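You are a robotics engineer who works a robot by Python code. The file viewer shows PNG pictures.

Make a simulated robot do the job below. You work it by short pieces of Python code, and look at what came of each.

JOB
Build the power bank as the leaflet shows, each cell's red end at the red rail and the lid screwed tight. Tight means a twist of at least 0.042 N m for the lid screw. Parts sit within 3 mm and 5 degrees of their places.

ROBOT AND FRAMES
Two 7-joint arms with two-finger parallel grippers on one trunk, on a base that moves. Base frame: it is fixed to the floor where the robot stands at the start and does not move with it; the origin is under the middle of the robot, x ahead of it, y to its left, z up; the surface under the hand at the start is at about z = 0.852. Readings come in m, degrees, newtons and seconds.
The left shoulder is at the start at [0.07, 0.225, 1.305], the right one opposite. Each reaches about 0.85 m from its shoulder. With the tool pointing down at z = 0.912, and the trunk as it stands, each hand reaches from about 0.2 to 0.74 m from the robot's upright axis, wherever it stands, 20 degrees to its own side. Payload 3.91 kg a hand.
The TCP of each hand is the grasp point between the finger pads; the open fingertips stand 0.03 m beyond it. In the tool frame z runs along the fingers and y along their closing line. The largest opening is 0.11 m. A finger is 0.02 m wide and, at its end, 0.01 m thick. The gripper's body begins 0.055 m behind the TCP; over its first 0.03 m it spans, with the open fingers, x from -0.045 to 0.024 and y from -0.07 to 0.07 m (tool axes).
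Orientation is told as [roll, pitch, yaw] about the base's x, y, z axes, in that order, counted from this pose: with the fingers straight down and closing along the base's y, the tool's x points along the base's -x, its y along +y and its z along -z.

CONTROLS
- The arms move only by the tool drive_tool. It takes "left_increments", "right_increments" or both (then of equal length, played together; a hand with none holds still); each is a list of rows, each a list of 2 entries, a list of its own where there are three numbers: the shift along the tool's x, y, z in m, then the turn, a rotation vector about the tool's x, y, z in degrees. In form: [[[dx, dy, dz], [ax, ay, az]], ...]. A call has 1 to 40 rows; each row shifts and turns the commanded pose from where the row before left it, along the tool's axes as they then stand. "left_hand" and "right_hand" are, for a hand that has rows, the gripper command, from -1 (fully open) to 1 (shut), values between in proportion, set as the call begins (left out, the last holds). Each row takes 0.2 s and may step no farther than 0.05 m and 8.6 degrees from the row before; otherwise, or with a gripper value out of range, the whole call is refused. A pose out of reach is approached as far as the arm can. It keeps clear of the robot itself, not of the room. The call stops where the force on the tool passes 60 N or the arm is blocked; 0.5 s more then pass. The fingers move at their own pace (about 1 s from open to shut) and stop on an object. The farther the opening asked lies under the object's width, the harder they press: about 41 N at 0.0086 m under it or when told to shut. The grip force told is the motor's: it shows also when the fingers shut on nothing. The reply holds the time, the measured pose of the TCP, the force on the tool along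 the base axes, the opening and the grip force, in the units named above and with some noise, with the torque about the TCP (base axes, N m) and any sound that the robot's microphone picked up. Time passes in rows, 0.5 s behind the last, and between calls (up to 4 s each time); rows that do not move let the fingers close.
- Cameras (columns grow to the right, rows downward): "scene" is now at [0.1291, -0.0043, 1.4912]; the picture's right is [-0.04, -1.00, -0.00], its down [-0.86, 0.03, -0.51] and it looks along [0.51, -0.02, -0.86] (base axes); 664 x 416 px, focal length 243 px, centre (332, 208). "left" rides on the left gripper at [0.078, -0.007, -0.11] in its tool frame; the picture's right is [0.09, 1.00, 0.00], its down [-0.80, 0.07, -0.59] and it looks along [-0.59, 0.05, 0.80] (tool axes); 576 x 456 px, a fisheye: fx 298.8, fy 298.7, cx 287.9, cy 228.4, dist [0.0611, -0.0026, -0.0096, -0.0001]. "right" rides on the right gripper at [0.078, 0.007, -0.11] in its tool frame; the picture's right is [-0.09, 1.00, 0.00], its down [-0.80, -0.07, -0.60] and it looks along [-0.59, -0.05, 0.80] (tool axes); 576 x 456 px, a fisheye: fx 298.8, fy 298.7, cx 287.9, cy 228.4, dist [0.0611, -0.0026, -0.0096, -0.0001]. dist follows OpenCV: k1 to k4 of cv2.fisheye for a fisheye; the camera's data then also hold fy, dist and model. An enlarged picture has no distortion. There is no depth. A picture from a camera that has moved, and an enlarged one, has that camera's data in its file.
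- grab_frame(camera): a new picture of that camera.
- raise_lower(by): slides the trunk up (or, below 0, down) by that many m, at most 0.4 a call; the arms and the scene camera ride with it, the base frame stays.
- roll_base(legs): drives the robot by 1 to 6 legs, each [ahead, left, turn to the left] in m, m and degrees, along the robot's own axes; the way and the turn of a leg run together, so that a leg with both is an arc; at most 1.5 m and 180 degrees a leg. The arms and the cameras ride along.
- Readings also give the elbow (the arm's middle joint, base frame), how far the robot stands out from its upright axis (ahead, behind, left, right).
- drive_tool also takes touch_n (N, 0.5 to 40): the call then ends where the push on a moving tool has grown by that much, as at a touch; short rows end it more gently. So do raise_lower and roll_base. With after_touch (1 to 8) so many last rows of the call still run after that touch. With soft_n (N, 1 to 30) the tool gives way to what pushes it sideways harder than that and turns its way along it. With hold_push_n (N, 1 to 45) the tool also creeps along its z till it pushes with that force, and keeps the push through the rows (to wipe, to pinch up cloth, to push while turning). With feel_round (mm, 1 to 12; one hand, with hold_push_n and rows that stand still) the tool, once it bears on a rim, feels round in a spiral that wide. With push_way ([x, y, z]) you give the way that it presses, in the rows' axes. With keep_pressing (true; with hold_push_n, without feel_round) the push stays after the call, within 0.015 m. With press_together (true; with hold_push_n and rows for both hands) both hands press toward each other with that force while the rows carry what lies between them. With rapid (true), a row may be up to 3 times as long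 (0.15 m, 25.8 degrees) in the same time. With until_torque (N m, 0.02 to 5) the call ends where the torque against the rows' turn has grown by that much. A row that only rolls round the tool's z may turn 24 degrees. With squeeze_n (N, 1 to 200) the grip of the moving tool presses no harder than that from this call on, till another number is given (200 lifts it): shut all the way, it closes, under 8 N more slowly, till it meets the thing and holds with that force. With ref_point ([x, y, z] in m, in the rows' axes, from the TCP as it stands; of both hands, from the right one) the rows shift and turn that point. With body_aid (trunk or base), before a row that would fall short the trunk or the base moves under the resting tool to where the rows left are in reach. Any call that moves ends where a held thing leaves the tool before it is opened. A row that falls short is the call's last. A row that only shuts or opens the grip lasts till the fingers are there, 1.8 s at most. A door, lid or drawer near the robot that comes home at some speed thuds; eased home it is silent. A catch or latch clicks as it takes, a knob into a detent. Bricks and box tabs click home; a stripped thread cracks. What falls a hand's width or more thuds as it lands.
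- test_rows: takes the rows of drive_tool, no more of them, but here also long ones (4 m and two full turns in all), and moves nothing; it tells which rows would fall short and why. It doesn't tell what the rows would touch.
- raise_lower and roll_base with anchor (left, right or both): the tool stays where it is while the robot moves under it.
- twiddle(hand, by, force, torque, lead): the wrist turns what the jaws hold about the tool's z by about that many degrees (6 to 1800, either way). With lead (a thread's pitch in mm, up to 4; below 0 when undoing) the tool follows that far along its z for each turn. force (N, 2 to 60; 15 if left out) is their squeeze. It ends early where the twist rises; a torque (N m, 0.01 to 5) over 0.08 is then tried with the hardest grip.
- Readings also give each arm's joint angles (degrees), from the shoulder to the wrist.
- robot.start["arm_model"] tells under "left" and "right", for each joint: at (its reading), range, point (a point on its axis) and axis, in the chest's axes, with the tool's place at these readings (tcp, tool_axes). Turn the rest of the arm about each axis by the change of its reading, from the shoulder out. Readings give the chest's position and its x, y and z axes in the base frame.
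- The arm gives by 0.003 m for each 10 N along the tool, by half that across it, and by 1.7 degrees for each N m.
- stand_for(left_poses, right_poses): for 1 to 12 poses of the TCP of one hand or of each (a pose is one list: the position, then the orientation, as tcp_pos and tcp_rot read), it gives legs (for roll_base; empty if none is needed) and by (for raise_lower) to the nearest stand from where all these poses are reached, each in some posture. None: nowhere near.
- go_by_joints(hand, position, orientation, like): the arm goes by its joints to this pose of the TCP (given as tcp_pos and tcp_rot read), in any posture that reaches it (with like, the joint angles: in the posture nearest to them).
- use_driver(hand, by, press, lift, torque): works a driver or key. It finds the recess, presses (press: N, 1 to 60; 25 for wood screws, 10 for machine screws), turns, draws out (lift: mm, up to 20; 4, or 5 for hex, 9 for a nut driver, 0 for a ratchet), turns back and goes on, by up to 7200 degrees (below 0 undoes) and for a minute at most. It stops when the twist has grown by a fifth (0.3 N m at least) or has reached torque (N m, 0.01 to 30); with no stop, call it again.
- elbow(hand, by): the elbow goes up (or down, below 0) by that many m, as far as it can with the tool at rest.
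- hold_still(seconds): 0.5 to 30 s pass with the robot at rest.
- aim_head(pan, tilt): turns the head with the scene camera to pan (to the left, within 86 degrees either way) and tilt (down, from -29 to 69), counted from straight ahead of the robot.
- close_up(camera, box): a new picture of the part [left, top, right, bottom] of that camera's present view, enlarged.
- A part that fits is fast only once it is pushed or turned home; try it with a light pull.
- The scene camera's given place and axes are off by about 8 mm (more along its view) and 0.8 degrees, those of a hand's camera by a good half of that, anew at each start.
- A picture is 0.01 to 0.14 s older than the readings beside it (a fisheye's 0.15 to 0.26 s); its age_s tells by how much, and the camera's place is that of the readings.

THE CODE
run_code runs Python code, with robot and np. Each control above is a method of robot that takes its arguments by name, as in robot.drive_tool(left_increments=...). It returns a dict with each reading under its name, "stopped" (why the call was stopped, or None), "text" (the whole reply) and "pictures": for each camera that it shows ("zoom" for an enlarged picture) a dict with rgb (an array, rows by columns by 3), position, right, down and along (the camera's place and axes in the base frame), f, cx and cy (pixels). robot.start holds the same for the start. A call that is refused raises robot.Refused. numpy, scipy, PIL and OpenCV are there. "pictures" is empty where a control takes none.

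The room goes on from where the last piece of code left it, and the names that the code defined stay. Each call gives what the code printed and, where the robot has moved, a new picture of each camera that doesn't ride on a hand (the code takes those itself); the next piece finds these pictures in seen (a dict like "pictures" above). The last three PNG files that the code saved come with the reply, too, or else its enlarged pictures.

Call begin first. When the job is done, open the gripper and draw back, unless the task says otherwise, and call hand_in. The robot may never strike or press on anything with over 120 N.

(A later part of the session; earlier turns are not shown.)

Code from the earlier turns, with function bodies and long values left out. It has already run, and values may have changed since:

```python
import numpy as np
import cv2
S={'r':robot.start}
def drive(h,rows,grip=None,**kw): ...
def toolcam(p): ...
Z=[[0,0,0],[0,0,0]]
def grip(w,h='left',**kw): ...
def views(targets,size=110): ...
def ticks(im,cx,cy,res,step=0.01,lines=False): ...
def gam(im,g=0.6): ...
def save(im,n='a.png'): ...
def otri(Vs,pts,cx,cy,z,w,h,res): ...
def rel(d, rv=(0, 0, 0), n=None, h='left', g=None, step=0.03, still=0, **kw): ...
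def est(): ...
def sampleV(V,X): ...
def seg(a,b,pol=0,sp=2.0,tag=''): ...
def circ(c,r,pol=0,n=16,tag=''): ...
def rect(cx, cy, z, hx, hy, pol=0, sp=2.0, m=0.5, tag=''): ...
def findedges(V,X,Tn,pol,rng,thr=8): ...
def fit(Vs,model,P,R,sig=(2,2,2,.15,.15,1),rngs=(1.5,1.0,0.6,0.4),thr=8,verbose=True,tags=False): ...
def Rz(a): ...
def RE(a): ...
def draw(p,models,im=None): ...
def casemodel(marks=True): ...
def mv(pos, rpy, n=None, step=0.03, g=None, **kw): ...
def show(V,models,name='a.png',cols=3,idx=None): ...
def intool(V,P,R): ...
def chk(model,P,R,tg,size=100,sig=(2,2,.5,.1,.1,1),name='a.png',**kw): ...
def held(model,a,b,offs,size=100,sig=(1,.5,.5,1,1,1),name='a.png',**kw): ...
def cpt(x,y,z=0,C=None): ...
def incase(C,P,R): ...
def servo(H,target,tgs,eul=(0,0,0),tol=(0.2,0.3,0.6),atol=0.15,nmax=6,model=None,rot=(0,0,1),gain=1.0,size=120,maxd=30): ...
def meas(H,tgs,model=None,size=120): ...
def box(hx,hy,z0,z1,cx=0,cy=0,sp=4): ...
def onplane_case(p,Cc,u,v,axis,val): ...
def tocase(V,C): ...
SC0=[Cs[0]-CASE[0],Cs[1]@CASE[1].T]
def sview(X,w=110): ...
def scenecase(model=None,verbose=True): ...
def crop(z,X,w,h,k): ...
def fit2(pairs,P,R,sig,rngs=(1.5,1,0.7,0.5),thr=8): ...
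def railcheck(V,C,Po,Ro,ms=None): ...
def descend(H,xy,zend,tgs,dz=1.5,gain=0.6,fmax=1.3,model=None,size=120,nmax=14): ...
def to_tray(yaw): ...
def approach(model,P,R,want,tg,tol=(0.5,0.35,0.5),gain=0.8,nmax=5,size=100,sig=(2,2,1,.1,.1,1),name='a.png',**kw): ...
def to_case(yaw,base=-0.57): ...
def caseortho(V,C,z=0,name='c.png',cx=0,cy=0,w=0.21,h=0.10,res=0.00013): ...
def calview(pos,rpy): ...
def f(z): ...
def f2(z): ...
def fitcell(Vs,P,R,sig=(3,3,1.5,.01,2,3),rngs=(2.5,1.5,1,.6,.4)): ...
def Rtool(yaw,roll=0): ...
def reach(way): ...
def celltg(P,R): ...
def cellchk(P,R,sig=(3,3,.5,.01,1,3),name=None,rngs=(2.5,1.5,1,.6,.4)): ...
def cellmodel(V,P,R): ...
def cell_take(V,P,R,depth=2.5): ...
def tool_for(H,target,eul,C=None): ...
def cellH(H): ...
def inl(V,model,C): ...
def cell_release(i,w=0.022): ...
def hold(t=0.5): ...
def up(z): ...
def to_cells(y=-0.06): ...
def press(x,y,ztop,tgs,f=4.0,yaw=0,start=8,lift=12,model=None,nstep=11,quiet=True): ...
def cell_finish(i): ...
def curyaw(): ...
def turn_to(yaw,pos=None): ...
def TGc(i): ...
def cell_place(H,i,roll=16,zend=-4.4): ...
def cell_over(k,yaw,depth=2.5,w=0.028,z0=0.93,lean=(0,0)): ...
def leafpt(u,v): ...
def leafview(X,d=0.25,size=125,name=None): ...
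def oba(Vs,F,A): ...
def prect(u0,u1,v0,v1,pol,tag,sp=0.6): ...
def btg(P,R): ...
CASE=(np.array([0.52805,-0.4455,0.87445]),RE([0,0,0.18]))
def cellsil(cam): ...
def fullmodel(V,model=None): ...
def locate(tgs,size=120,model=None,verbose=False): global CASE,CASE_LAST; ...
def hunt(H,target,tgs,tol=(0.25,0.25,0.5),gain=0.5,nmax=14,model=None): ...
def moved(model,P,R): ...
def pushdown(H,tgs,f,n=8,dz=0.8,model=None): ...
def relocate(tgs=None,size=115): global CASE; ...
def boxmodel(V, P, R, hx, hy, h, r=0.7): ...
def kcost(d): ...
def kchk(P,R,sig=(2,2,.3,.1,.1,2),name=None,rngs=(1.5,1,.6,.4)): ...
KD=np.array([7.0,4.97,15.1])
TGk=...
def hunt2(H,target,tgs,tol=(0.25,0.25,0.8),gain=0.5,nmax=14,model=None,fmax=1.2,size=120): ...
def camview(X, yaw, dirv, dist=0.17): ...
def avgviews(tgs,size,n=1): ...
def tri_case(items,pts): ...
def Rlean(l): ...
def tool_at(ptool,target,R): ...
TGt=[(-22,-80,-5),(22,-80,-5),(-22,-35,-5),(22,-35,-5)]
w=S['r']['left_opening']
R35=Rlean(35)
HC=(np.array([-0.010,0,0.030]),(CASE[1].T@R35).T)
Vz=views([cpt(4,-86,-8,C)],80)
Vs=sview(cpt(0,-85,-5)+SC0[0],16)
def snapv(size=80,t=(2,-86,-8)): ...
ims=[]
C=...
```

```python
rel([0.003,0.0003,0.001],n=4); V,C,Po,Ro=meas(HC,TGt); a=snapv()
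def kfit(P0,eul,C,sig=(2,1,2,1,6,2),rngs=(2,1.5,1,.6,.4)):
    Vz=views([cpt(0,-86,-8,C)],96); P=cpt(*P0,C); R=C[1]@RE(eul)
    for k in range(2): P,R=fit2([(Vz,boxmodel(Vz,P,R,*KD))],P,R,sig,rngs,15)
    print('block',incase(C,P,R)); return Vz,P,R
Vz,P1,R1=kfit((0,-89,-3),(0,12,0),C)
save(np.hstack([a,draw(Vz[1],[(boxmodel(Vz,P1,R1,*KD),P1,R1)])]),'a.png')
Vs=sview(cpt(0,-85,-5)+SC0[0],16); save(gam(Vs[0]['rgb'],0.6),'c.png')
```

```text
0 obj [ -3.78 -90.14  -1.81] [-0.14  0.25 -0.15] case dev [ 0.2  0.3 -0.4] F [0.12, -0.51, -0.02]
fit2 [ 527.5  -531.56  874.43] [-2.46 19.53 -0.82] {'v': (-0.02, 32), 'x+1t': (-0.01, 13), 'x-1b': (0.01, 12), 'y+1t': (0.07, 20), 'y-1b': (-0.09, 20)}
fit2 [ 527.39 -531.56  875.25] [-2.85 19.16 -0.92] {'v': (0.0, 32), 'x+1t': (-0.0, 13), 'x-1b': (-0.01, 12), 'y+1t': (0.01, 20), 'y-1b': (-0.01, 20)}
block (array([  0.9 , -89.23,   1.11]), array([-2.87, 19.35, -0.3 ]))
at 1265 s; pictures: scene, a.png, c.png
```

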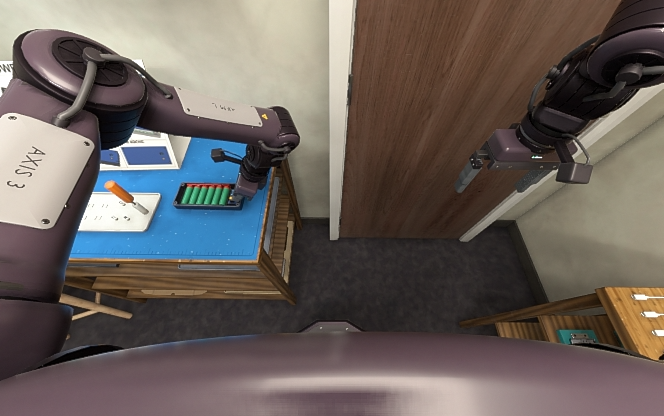

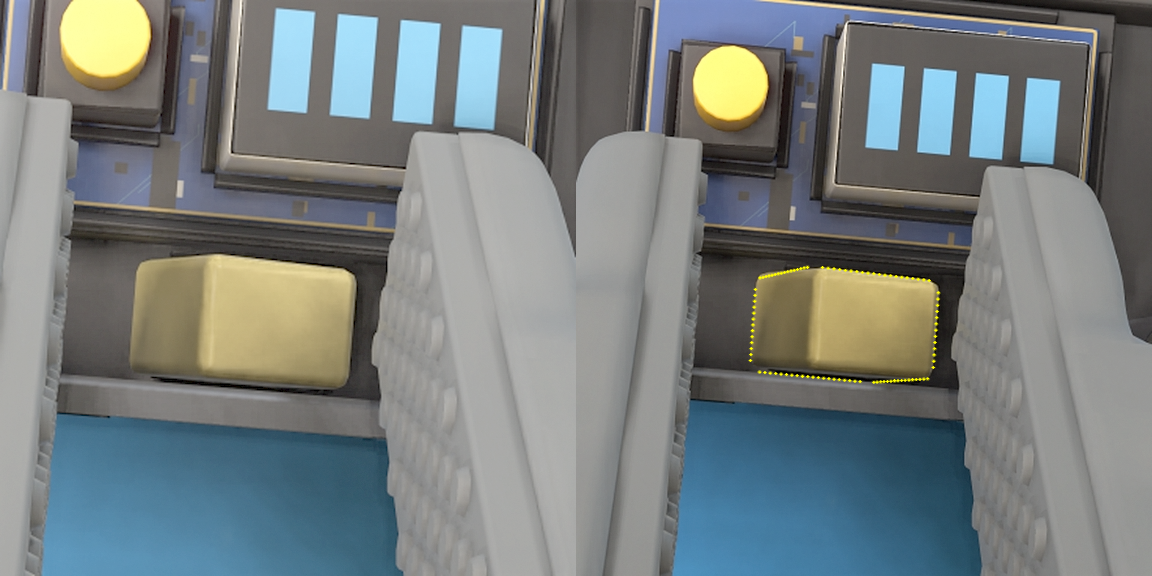

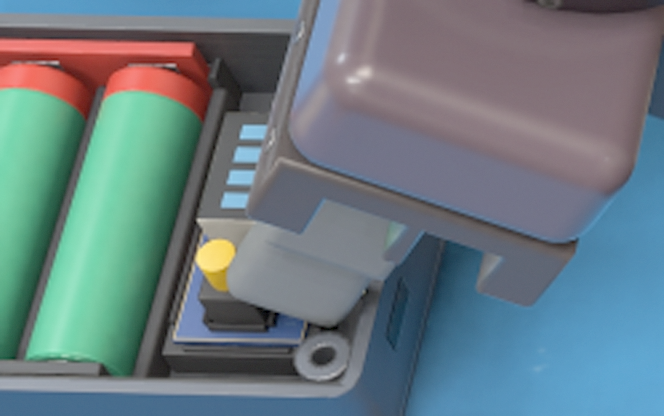

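```python
rel([0,0,0.03],n=5); grip(0.09)
def kviews(dirs=((0,0.35,1),(-0.35,0.05,1),(0.35,0.05,1)),dist=0.185):
    out=[]
    for dv in dirs:
        P,R=camview(cpt(0,-88,-10),-90,dv,dist); mv(P,R); V,C=locate(TGk); Vz=views([cpt(0,-86,-10,C)],90); out.append((V,C,Vz))
    return out
def kfitN(BL,P0,eul,name='a.png',kd=None):
    kd=KD if kd is None else kd
    Vs=[tocase(b[2],b[1]) for b in BL]; P=np.array(P0)/1000; R=RE(eul)
    for rg in ((2,1.5,1,.6),(1,.6,.4),(.6,.4)): P,R=fit2([(V,boxmodel(V,P,R,*kd)) for V in Vs],P,R,(2,1,3,2,6,2),rg,15)
    ims=[]
    for V in Vs:
        z=dict(V[1]); z['rgb']=gam(z['rgb'],0.55); ims.append(draw(z,[(boxmodel(V,P,R,*kd),P,R)]))
    save(np.hstack(ims),name); return P,R
BL2=kviews(); P1,R1=kfitN(BL2,(1,-89,-2),(0,19,0))
```

```text
fit2 [  1.27 -88.53  -2.57] [-0.63 19.94  1.26] {'v': (0.03, 96), 'x+1t': (-0.1, 39), 'x-1b': (0.1, 26), 'x-1t': (0.02, 13), 'y+1b': (0.02, 60), 'y-1t': (0.05, 60)}
fit2 [  1.26 -88.5   -2.59] [-0.57 19.85  1.51] {'v': (0.03, 96), 'x+1t': (-0.1, 39), 'x-1b': (0.11, 26), 'x-1t': (-0.0, 13), 'y+1b': (-0.0, 60), 'y-1t': (0.02, 54)}
fit2 [  1.26 -88.5   -2.6 ] [-0.58 19.81  1.56] {'v': (0.03, 96), 'x+1t': (-0.06, 39), 'x-1b': (0.1, 26), 'x-1t': (-0.0, 13), 'y+1b': (-0.01, 60), 'y-1t': (0.02, 55)}
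at 1275 s; pictures: scene, a.png
```

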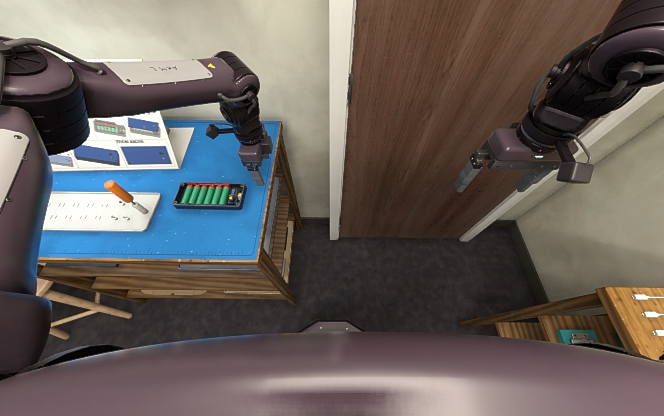

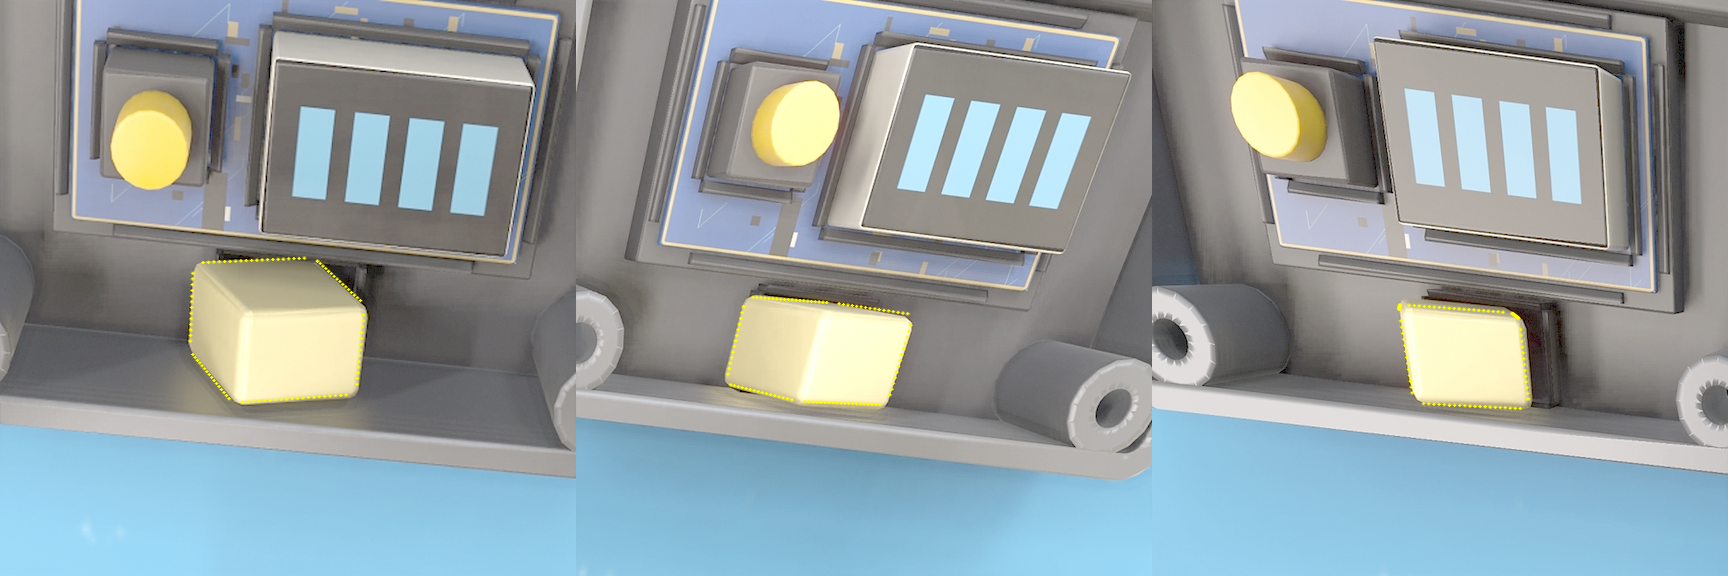

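```python
def camlook(X,dirv,dist,yaw):
    # camera at X+dist*dirv, tool tilted as little as needed: here simply straight down
    return camview(X,yaw,dirv,dist)
rel([0,0,0.03],n=2)
P,R=camview(cpt(-8,-88,-15),0,(-0.8,0.03,1),0.225); print(incase(CASE,P,R)[0])
turn_to(0,P+[0,0,0.01]); ims=[]; BL3=[]
for dv in ((-0.8,0.03,1),(-0.6,0.2,1)):
    P,R=camview(cpt(-8,-88,-15),0,dv,0.225 if dv[0]<-0.7 else 0.205); print(incase(CASE,P,R)[0]); mv(P,R)
    V,C=locate(TGk,verbose=True); acc=[]
    for i in range(4):
        Vz=views([cpt(-6,-88,-14,C)],96); acc.append(Vz[1]['rgb'].astype(float))
    im=np.mean(acc,0); Vz[1]['rgb']=im.astype(np.uint8); BL3.append((V,C,Vz))
    ims.append(cv2.resize((np.clip(im/160,0,1)**0.5*255).astype(np.uint8)[130:450,130:450],None,fx=2.5,fy=2.5,interpolation=cv2.INTER_CUBIC))
save(np.hstack(ims),'a.png')
```

```text
[-70.07 -77.07  51.04]
[-70.07 -77.07  51.04]
case [ 527.96 -441.36  874.15] [ 0.06 -0.12 -0.61] inliers 345 [342, 343, 178, 176, 345, 179]
[-33.83 -47.32  48.53]
case [ 527.39 -442.23  873.48] [ 0.03 -0.09 -0.44] inliers 455 [453, 453, 455, 453, 453, 453]
at 1286 s; pictures: scene, a.png
```

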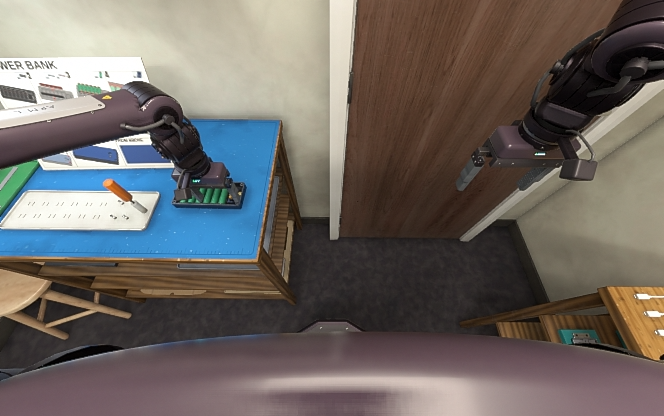

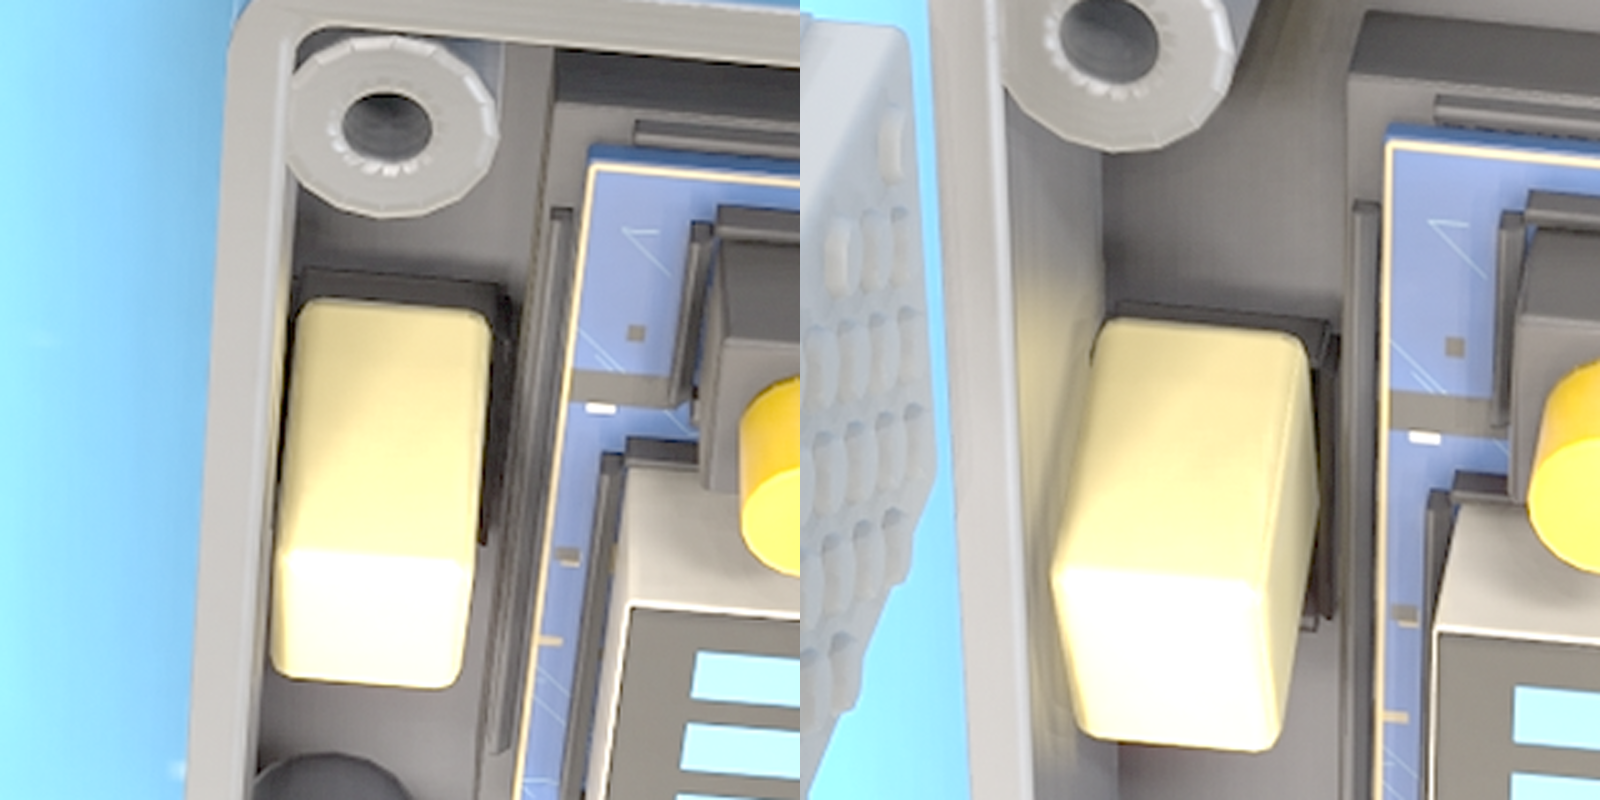

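```python
rel([0,0,0.03],n=2)
turn_to(-90,cpt(0,-105,75)); grip(0.021)
R40=Rlean(40); HC=(np.array([-0.010,0,0.030]),(CASE[1].T@R40).T)
mv(tool_at((-10,0,30),(0,-87.3,22),R40),R40,step=0.02)
V,C,Po,Ro=servo(HC,(0,-87.3,9),TGt,rot=(1,1,1),gain=0.8,atol=0.4,tol=(0.5,0.5,1),nmax=3)
V,C,Po,Ro=descend(HC,(0,-87.3),-7.0,TGt,dz=2.0,gain=0.6,fmax=0.9,nmax=12)
save(snapv(),'a.png'); print(S['r']['left_opening'])
```

```text
0 obj [  0.88 -88.31  22.47] [-0.13  0.11  0.2 ] case dev [ 0.9 -0.5 -0.2] F [0.1, -0.05, -0.12]
1 obj [  0.48 -85.58  11.76] [-0.11  0.16  0.24] case dev [ 0.8 -0.6  0.3] F [0.25, 0.32, -0.14]
2 obj [  0.27 -86.53   9.71] [-0.14  0.18  0.25] case dev [ 0.4 -0.1  0.5] F [0.11, 0.39, -0.03]
3 obj [  0.29 -87.38   8.96] [-0.    0.25 -0.27] case dev [-0.6 -0.1 -0.4] F [-0.16, 0.11, 0.32]
0 obj [  0.33 -87.49   8.95] [-0.    0.25 -0.28] case dev [-0.6 -0.  -0.3] F [-0.33, 0.01, 0.2]
1 obj [ -0.41 -87.54   7.42] [-0.    0.22 -0.27] case dev [-0.   0.2  0.2] F [0.14, -0.05, -0.06]
2 obj [ -1.2  -87.57   4.77] [ 0.01  0.27 -0.29] case dev [ 0.  -0.7  0.1] F [-0.02, 0.17, -0.5]
3 obj [  0.06 -87.47   1.99] [ 0.01  0.25 -0.3 ] case dev [ 0.2  0.3 -0.1] F [-0.06, -0.02, -0.22]
4 obj [ -0.19 -87.46   0.03] [-0.    0.25 -0.28] case dev [-0.5  0.1  0.8] F [-0.01, 0.39, -0.2]
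5 obj [  0.25 -87.39  -2.77] [-0.03  0.23 -0.28] case dev [ 0.6  0.6 -0.1] F [-0.38, 0.02, 0.19]
6 obj [ -0.42 -87.31  -4.41] [ 0.02  0.27 -0.27] case dev [-0.2 -0.  -0.1] F [-0.35, -0.32, 0.05]
7 obj [  0.08 -86.23  -6.38] [-0.    0.26 -0.27] case dev [-0.1 -0.4 -0.5] F [-0.02, -0.06, 0.33]
8 obj [  0.33 -87.36  -6.77] [-0.05  0.33 -0.27] case dev [-0.1  0.7 -0.1] F [-0.27, -0.29, -0.24]
0.0215
at 1311 s; pictures: scene, a.png
```

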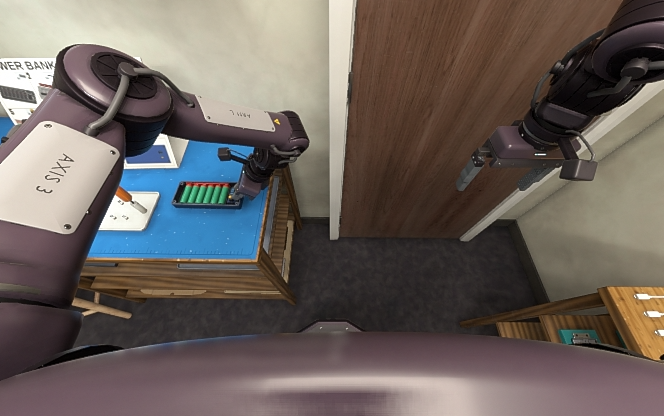

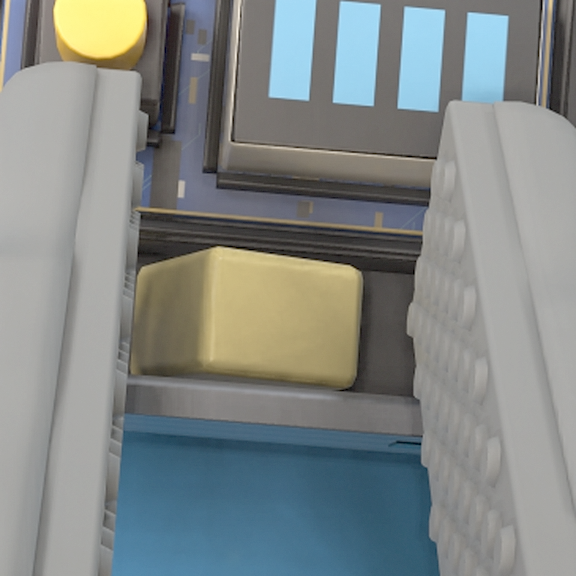

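```python
grip(0.018); w=S['r']['left_opening']; print(w); ims=[]
for d in ([1.8,0,-0.3],[1.0,0,-0.3],[1.0,0,-0.2]):
    rel(np.array(d)/1000,n=4); V,C,Po,Ro=meas(HC,TGt); ims.append(snapv())
    if np.linalg.norm(S['r']['left_mean force'])>2: break
save(np.hstack(ims),'a.png')
```

```text
0.0183
0 obj [  2.62 -87.15  -7.17] [ 0.07  0.31 -0.25] case dev [ 0.2 -0.5  0.3] F [0.04, -0.13, 0.22]
0 obj [  3.42 -85.92  -5.6 ] [ 0.07  0.28 -0.25] case dev [0.2 0.2 0.5] F [-0.02, -0.31, 0.02]
0 obj [  4.86 -85.83  -6.41] [ 0.05  0.29 -0.29] case dev [ 0.3  0.1 -0.1] F [0.13, -0.02, 0.36]
at 1318 s; pictures: scene, a.png
```

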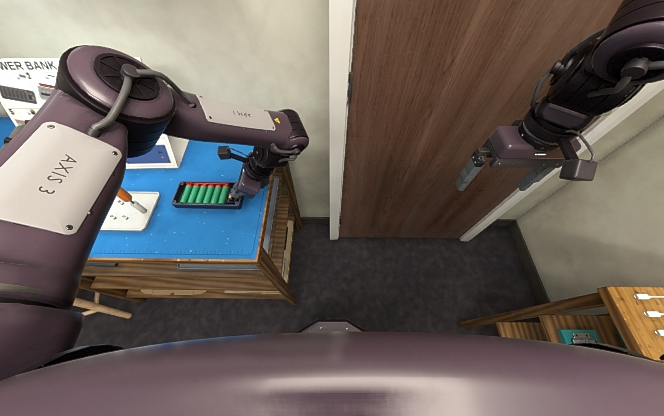

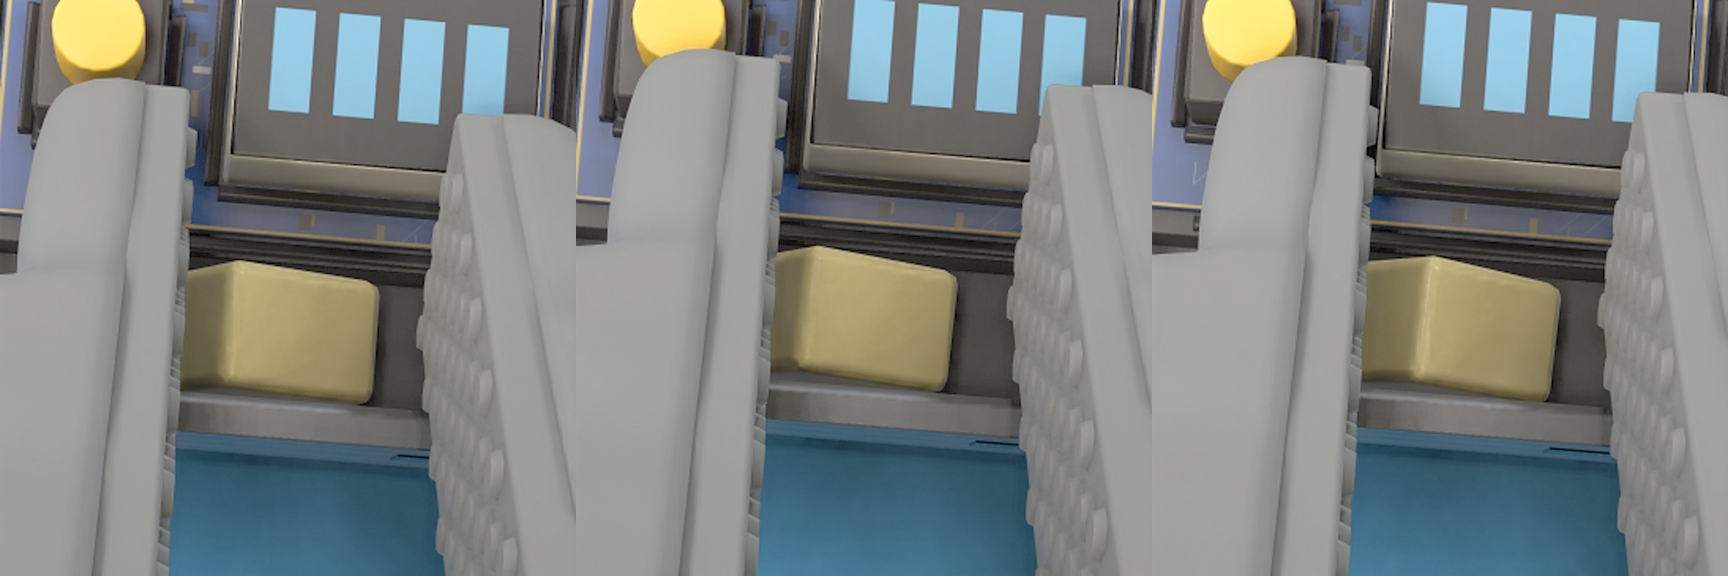

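```python
Vz,P1,R1=kfit((3.5,-88.7,-2.5),(0,27,0),C,sig=(2,1,0.7,0.5,6,2))
rel([-0.0025,-0.0007,-0.001],n=4); V,C,Po,Ro=meas(HC,TGt); a=snapv()
rel([-0.003,0,0.0],n=4); V,C,Po,Ro=meas(HC,TGt); b=snapv()
Vz,P1,R1=kfit((1.5,-88.7,-2.8),(0,18,0),C,sig=(2,1,0.7,0.5,6,2))
save(np.hstack([a,b,draw(Vz[1],[(boxmodel(Vz,P1,R1,*KD),P1,R1)])]),'a.png')
```

```text
fit2 [ 530.79 -531.76  871.97] [-0.09 30.7  -0.16] {'v': (0.1, 22), 'x-1b': (0.03, 13), 'y+1t': (0.24, 20), 'y-1b': (-0.29, 10)}
fit2 [ 531.64 -531.77  872.11] [-0.25 36.47 -0.21] {'v': (0.08, 23), 'x-1b': (0.04, 13), 'y+1t': (0.12, 20), 'y-1b': (-0.28, 10)}
block (array([  5.  , -89.23,  -2.31]), array([-0.31, 36.7 ,  0.42]))
0 obj [  2.65 -87.95  -7.36] [ 0.07  0.31 -0.26] case dev [-0.1  0.2  0.5] F [-0.08, -0.21, 0.24]
0 obj [ -0.22 -86.94  -6.77] [ 0.04  0.35 -0.28] case dev [-0.4  0.1 -0.3] F [0.06, 0.12, 0.2]
fit2 [ 528.66 -531.59  871.41] [ 0.19 25.66 -0.63] {'v': (0.09, 27), 'x+1t': (-0.02, 13), 'x-1b': (0.05, 13), 'y+1t': (-0.01, 20), 'y-1b': (0.11, 19)}
fit2 [ 528.71 -531.57  871.3 ] [ 0.36 26.06 -0.35] {'v': (0.08, 25), 'x+1t': (0.01, 10), 'x-1b': (0.02, 13), 'y+1t': (0.0, 20), 'y-1b': (0.08, 20)}
block (array([  2.75, -89.13,  -2.92]), array([ 0.31, 26.29,  0.23]))
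at 1323 s; pictures: scene, a.png
```

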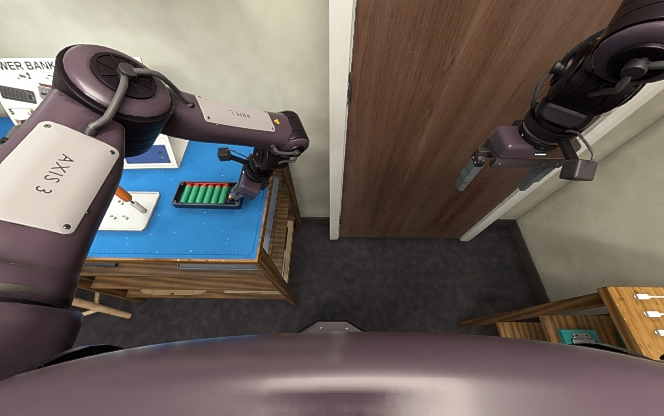

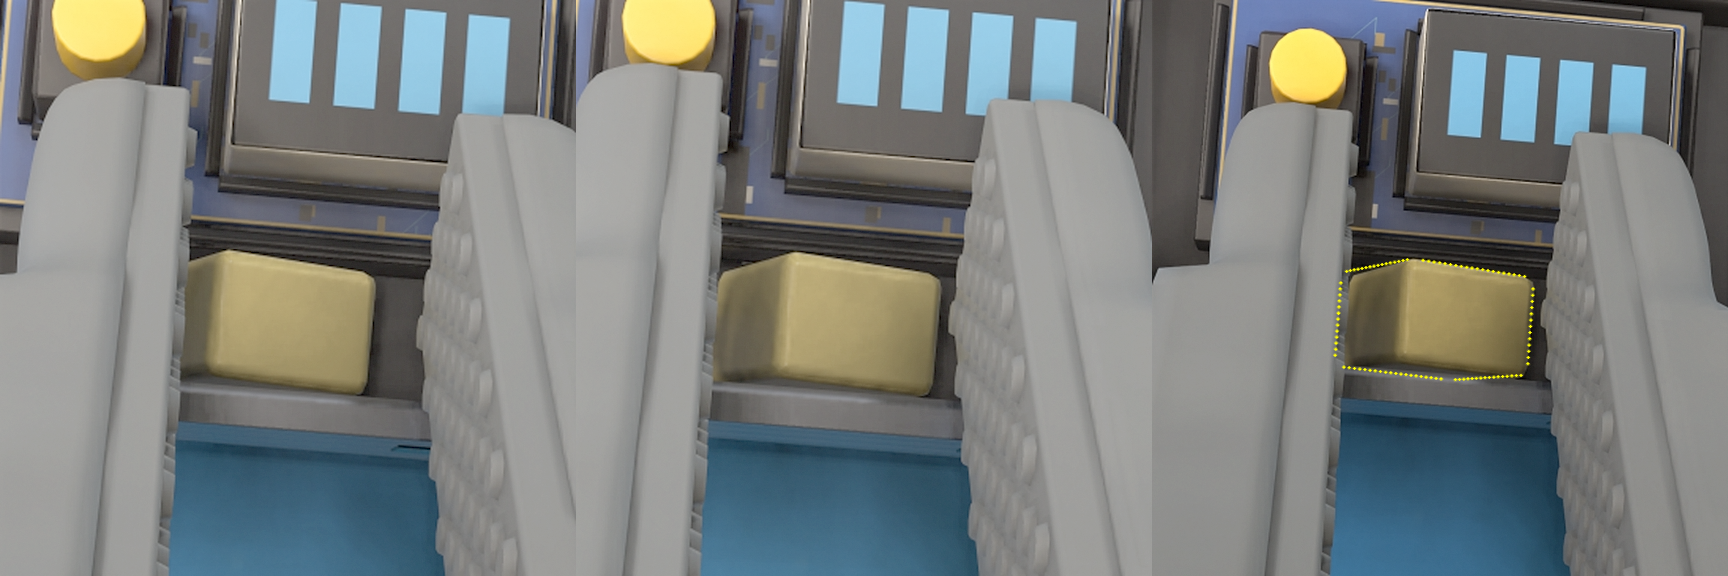

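```python
V,C,Po,Ro,ok=hunt2(HC,(0.2,-87.2,-7.9),TGt,tol=(0.5,0.5,0.4),nmax=8)
a=snapv()
r=drive('left',[Z],1.0,squeeze_n=7); hold(1.0); print(S['r']['left_opening'],S['r']['left_mean force'])
V,C,Po,Ro=meas(HC,TGt); b=snapv()
Vs=sview(cpt(0,-85,-5)+SC0[0],16)
save(np.hstack([a,b]),'a.png')
```

```text
0 [ -0.21 -86.96  -6.75] [ 0.04  0.35 -0.28] [-0.47  0.09 -0.23]
1 [  0.04 -87.93  -7.33] [ 0.06  0.28 -0.25] [-0.04 -0.04 -0.06]
2 [  0.37 -87.67  -7.65] [ 0.05  0.27 -0.23] [0.2  0.35 0.81]
0.0142 [0.05, 0.12, 0.05]
0 obj [  0.32 -87.37  -7.59] [ 0.24  0.37 -0.19] case dev [-0.2  0.4 -0.5] F [0.31, -0.16, 0.39]
at 1330 s; pictures: scene, a.png
```

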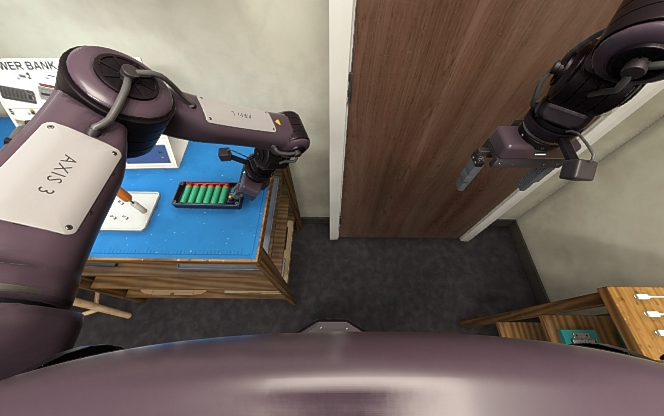

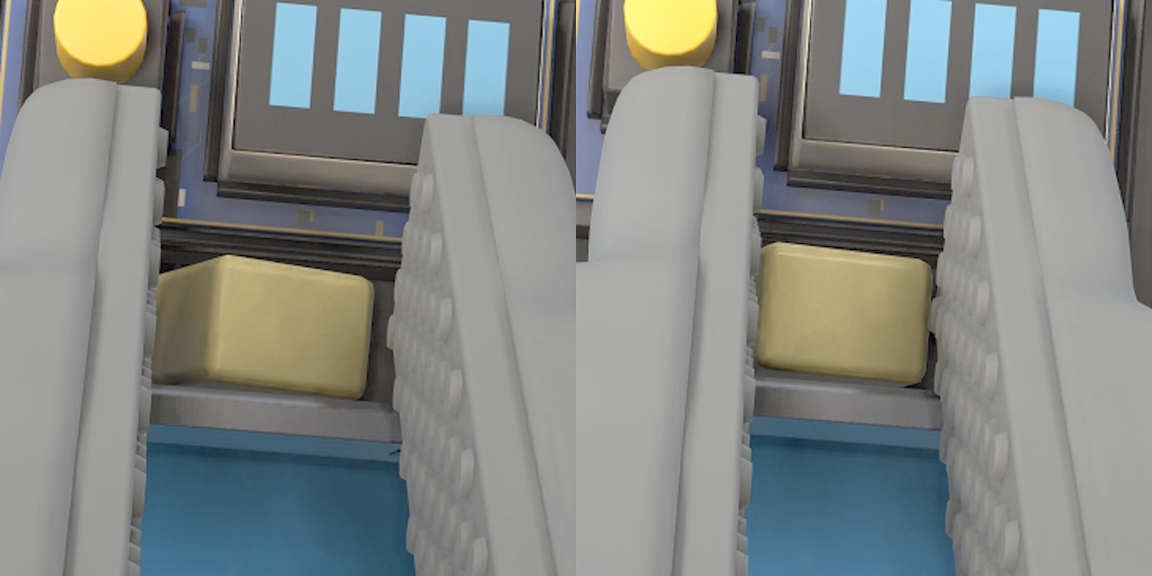

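```python
Vz,P1,R1=kfit((0.3,-88.9,-2.5),(0,0,0),C,sig=(1,1,0.7,2,2,2),rngs=(1,.6,.4))
a=draw(Vz[1],[(boxmodel(Vz,P1,R1,*KD),P1,R1)])
rel([-0.0002,0,-0.001],n=3); hold(1.0); V,C,Po,Ro=meas(HC,TGt)
Vz,P1,R1=kfit((0.3,-88.9,-3.2),(0,0,0),C,sig=(1,1,0.7,2,2,2),rngs=(1,.6,.4))
b=draw(Vz[1],[(boxmodel(Vz,P1,R1,*KD),P1,R1)])
save(np.hstack([a,b]),'a.png')
```

```text
fit2 [ 526.77 -531.08  871.68] [ 0.24  1.2  -1.37] {'v': (-0.05, 24), 'x+1t': (-0.06, 12), 'x-1b': (0.08, 13), 'y+1t': (-0.01, 20), 'y-1b': (0.01, 17)}
fit2 [ 526.82 -531.09  871.64] [ 0.22  1.41 -1.7 ] {'v': (-0.03, 24), 'x+1t': (-0.03, 12), 'x-1b': (-0.01, 11), 'y+1t': (-0.01, 20), 'y-1b': (-0.01, 17)}
block (array([  0.73, -88.92,  -2.49]), array([ 0.24,  1.65, -1.04]))
0 obj [  0.29 -87.44  -8.02] [ 0.45  0.32 -0.22] case dev [-0.   0.6 -0.2] F [0.99, 0.45, 4.21]
fit2 [ 527.04 -530.84  871.25] [ 0.91  1.11 -1.37] {'v': (0.02, 23), 'x+1t': (-0.06, 13), 'x-1b': (0.09, 12), 'y+1t': (-0.01, 20), 'y-1b': (0.01, 16)}
fit2 [ 527.08 -530.85  871.26] [ 0.97  1.57 -1.5 ] {'v': (-0.02, 24), 'x+1t': (-0.05, 13), 'x-1b': (0.13, 13), 'y+1t': (-0.01, 20), 'y-1b': (0.0, 16)}
block (array([  0.71, -88.95,  -3.13]), array([ 0.97,  1.8 , -0.92]))
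at 1333 s; pictures: scene, a.png
```

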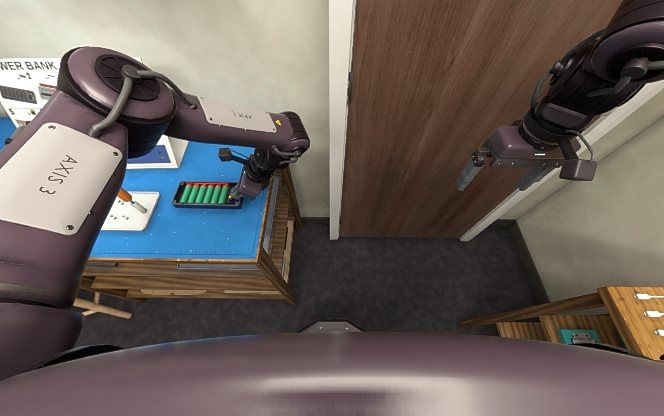

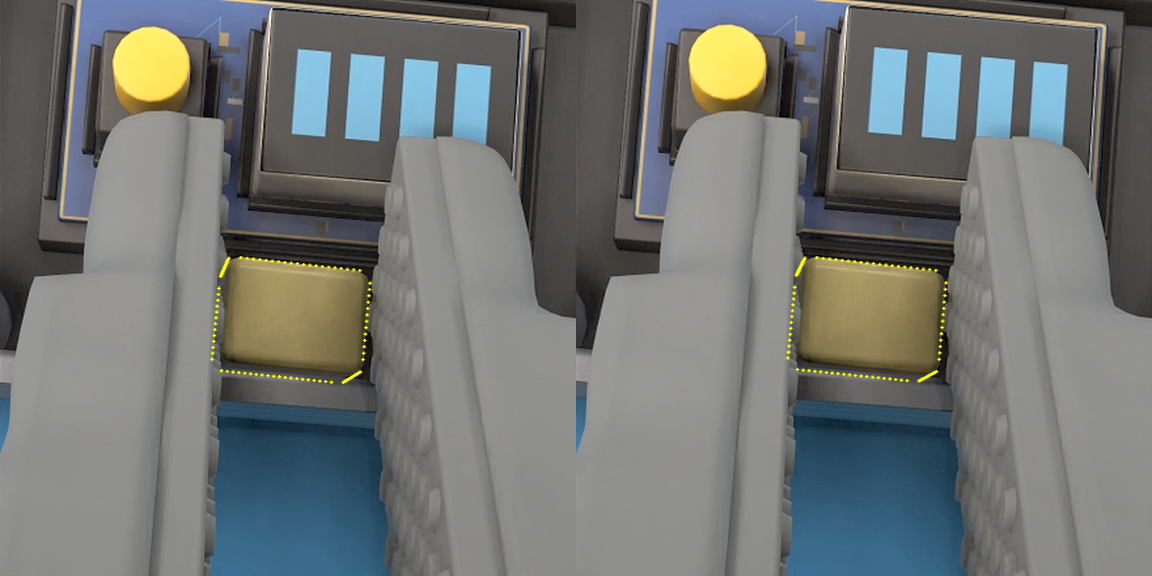

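```python
rel([0,0,0.0006],n=2); hold(0.5); print(S['r']['left_mean force'])
grip(0.0185); hold(0.5); a=snapv()
rel([0,0,0.03],n=5); b=snapv(); grip(0.09)
save(np.hstack([a,b]),'b.png')
BL4=kviews(); P1,R1=kfitN(BL4,(0.3,-89,-3),(0,0,0))
```

```text
[1.09, -0.43, 4.57]
fit2 [  3.43 -88.67  -3.77] [-0.31 19.02  1.4 ] {'v': (0.04, 93), 'x+1b': (0.02, 13), 'x+1t': (-0.01, 26), 'x-1b': (0.49, 13), 'x-1t': (0.04, 18), 'y+1b': (0.01, 60), 'y-1t': (0.07, 60)}
fit2 [  3.31 -88.56  -2.77] [-0.13 22.2   0.48] {'v': (0.06, 85), 'x+1t': (-0.02, 39), 'x-1b': (0.11, 26), 'x-1t': (0.34, 7), 'y+1b': (0.03, 60), 'y-1t': (0.05, 60)}
fit2 [  3.41 -88.48  -2.62] [-0.51 24.37 -0.02] {'v': (0.04, 88), 'x+1t': (-0.05, 39), 'x-1b': (0.07, 39), 'y+1b': (0.01, 60), 'y-1t': (0.01, 60)}
at 1347 s; pictures: scene, b.png, a.png
```

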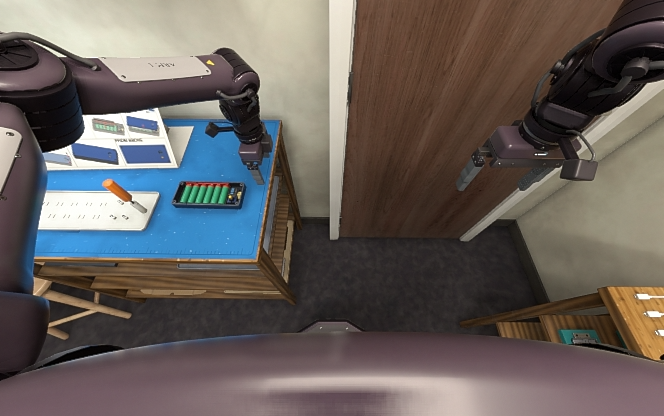

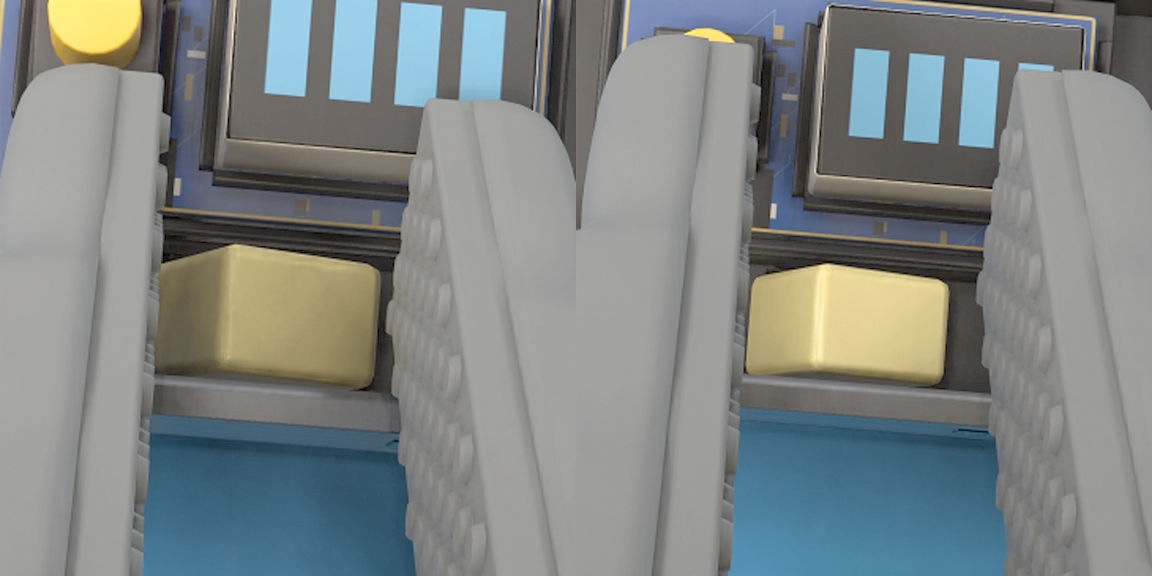

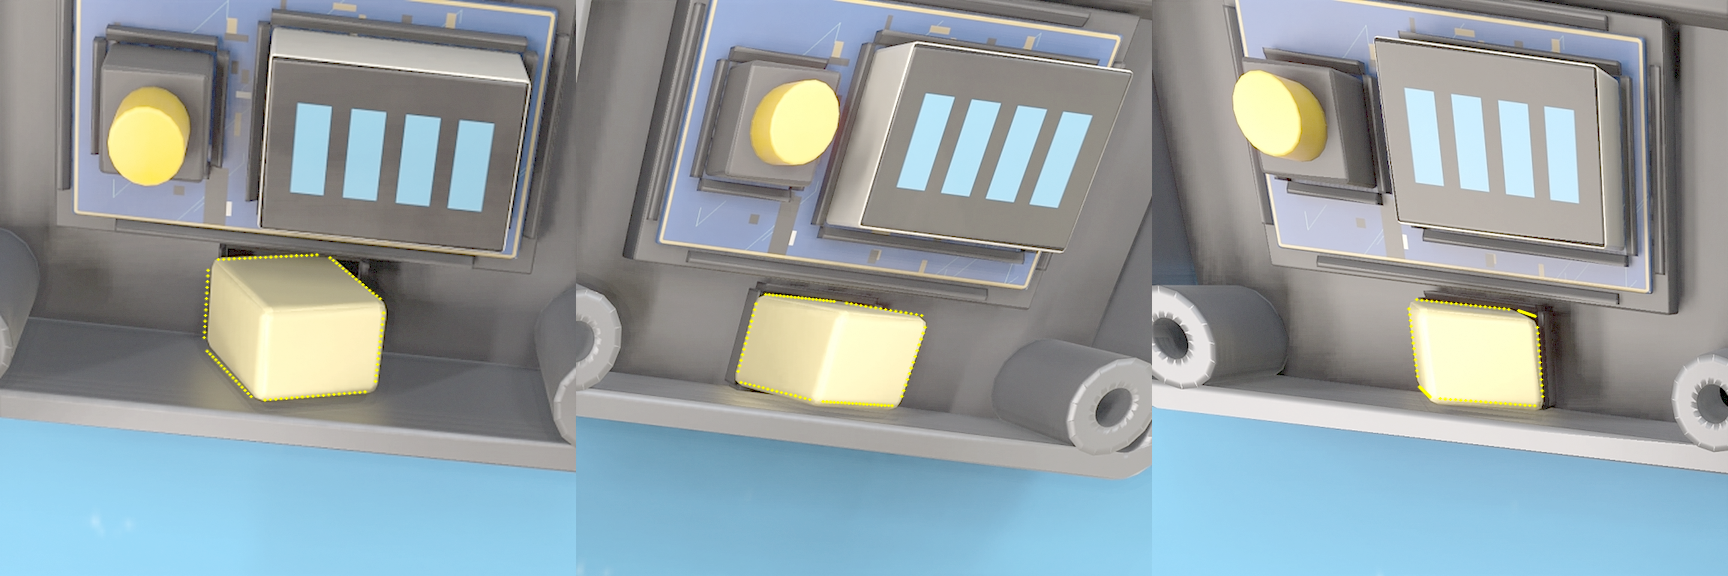

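```python
grip(0.021)
mv(cpt(0,-105,75),Rlean(0))
mv(tool_at((-10,0,30),(0.8,-87.3,22),R40),R40,step=0.02)
V,C,Po,Ro=servo(HC,(0.8,-87.6,9),TGt,rot=(1,1,1),gain=0.8,atol=0.4,tol=(0.5,0.5,1),nmax=3)
V,C,Po,Ro=descend(HC,(0.6,-87.6),-7.3,TGt,dz=2.0,gain=0.6,fmax=0.9,nmax=12)
V,C,Po,Ro,ok=hunt2(HC,(0.5,-87.6,-7.6),TGt,tol=(0.6,0.6,0.5),nmax=6)
r=drive('left',[Z],1.0,squeeze_n=7); hold(0.5); drive('left',[Z,Z],1.0,squeeze_n=15); hold(0.5); print(S['r']['left_opening'],S['r']['left_mean force'])
V,C,Po,Ro=meas(HC,TGt); b=snapv()
save(b,'a.png')
```

```text
0 obj [  1.25 -87.31  24.36] [ 0.09 -0.09  0.38] case dev [ 0.4 -0.3 -0.3] F [0.19, -0.35, 0.2]
1 obj [  0.73 -89.07  11.26] [-0.16  0.15 -0.  ] case dev [ 0.1 -0.  -0.2] F [-0.45, -0.54, 0.08]
2 obj [  0.81 -86.92   9.51] [-0.15  0.13 -0.02] case dev [-0.1 -0.6 -0.5] F [-0.56, -0.08, 0.06]
3 obj [  0.08 -86.89   8.95] [-0.14  0.12 -0.05] case dev [-0.1  0.4 -0.3] F [-0.18, -0.1, -0.36]
0 obj [  0.08 -86.89   9.01] [-0.15  0.12 -0.03] case dev [-0.   0.3 -0.3] F [-0.22, -0.2, 0.03]
1 obj [  0.75 -87.45   6.49] [-0.13  0.14  0.01] case dev [ 0.3 -0.   0.3] F [0.07, -0.39, 0.03]
2 obj [  1.04 -88.48   4.77] [-0.14  0.13 -0.03] case dev [-0.6 -0.5 -0.4] F [0.11, -0.33, -0.24]
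3 obj [  1.26 -87.39   3.09] [-0.1   0.21  0.  ] case dev [ 0.4  0.2 -0. ] F [-0.36, 0.16, 0.36]
4 obj [  0.07 -87.44   0.65] [-0.13  0.18 -0.03] case dev [-0.4  0.5  0.2] F [-0.1, -0.29, 0.11]
5 obj [  1.31 -87.42  -1.44] [-0.1   0.12 -0.03] case dev [ 0.6 -0.1  0.4] F [0.1, 0.1, 0.27]
6 obj [ -0.43 -87.5   -2.79] [-0.16  0.17 -0.02] case dev [-0.  -0.1  0.4] F [0.01, 0.07, 0.15]
7 obj [  0.4  -87.17  -5.08] [-0.15  0.18  0.01] case dev [ 0.1 -1.1  0.2] F [-0.17, -0.09, 0.14]
8 obj [  0.69 -88.08  -6.8 ] [-0.11  0.18 -0.01] case dev [-0.1 -0.1  0. ] F [0.41, 0.28, -0.06]
9 obj [  0.94 -87.12  -7.22] [-0.13  0.2  -0.01] case dev [ 0.2 -0.1  0.4] F [0.21, 0.29, 0.25]
0 [  0.95 -87.07  -7.24] [-0.13  0.2   0.  ] [ 0.14 -0.11  0.21]
0.0137 [-0.12, 0.12, 2.24]
0 obj [  0.47 -86.77  -7.24] [0.07 0.2  0.05] case dev [-0.6  0.1 -0.2] F [-0.49, 0.46, 2.02]
at 1375 s; pictures: scene, a.png
```

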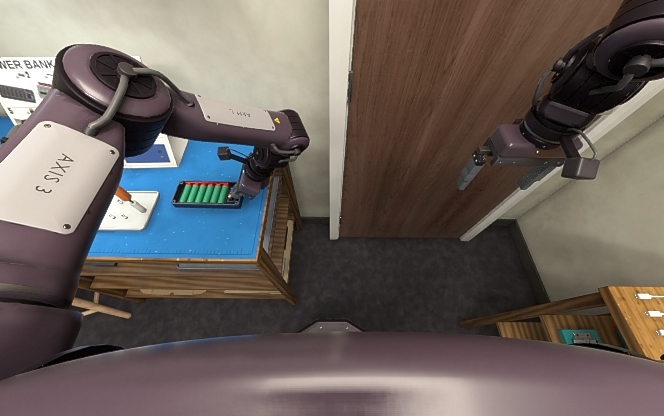

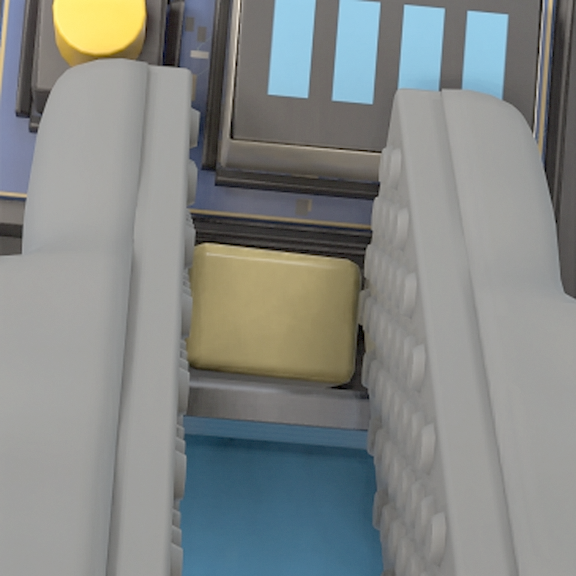

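```python
rel([0,0,0.004],n=4); print(S['r']['left_force'] if 'left_force' in S['r'] else ''); rel([0,0,0.03],n=6)
V,C,Po,Ro=meas(HC,TGt); a=snapv()
rel(CASE[1]@np.array([-0.075,0,0]),n=6); rel([0,0,-0.027],n=5)
r=rel([0,0,-0.016],n=16,touch_n=1.2); hold(1.0)
V,C,Po,Ro=meas(HC,TGt); ZMAT=incase(C,Po,Ro)[0]
Vz=views([Po],80); b=gam(Vz[1]['rgb'],0.7)
Vs=sview(Po+SC0[0],16); save(Vs[0]['rgb'],'c.png')
save(np.hstack([a,b]),'a.png')
```

```text
0 obj [ -0.31 -86.81  26.74] [-0.16  0.24 -0.2 ] case dev [ 1.1 -1.  -0.6] F [0.04, 0.38, -0.95]
STOPPED: stopped in row 11 (left hand): the force on the tool changed by as much as was asked; the commanded pose now lies on the row's line, as far along as the tool got
0 obj [-75.42 -87.32 -10.4 ] [-0.02  0.3  -0.04] case dev [ 0.9 -0.5  0.5] F [0.15, 1.0, 1.98]
at 1386 s; pictures: scene, c.png, a.png
```

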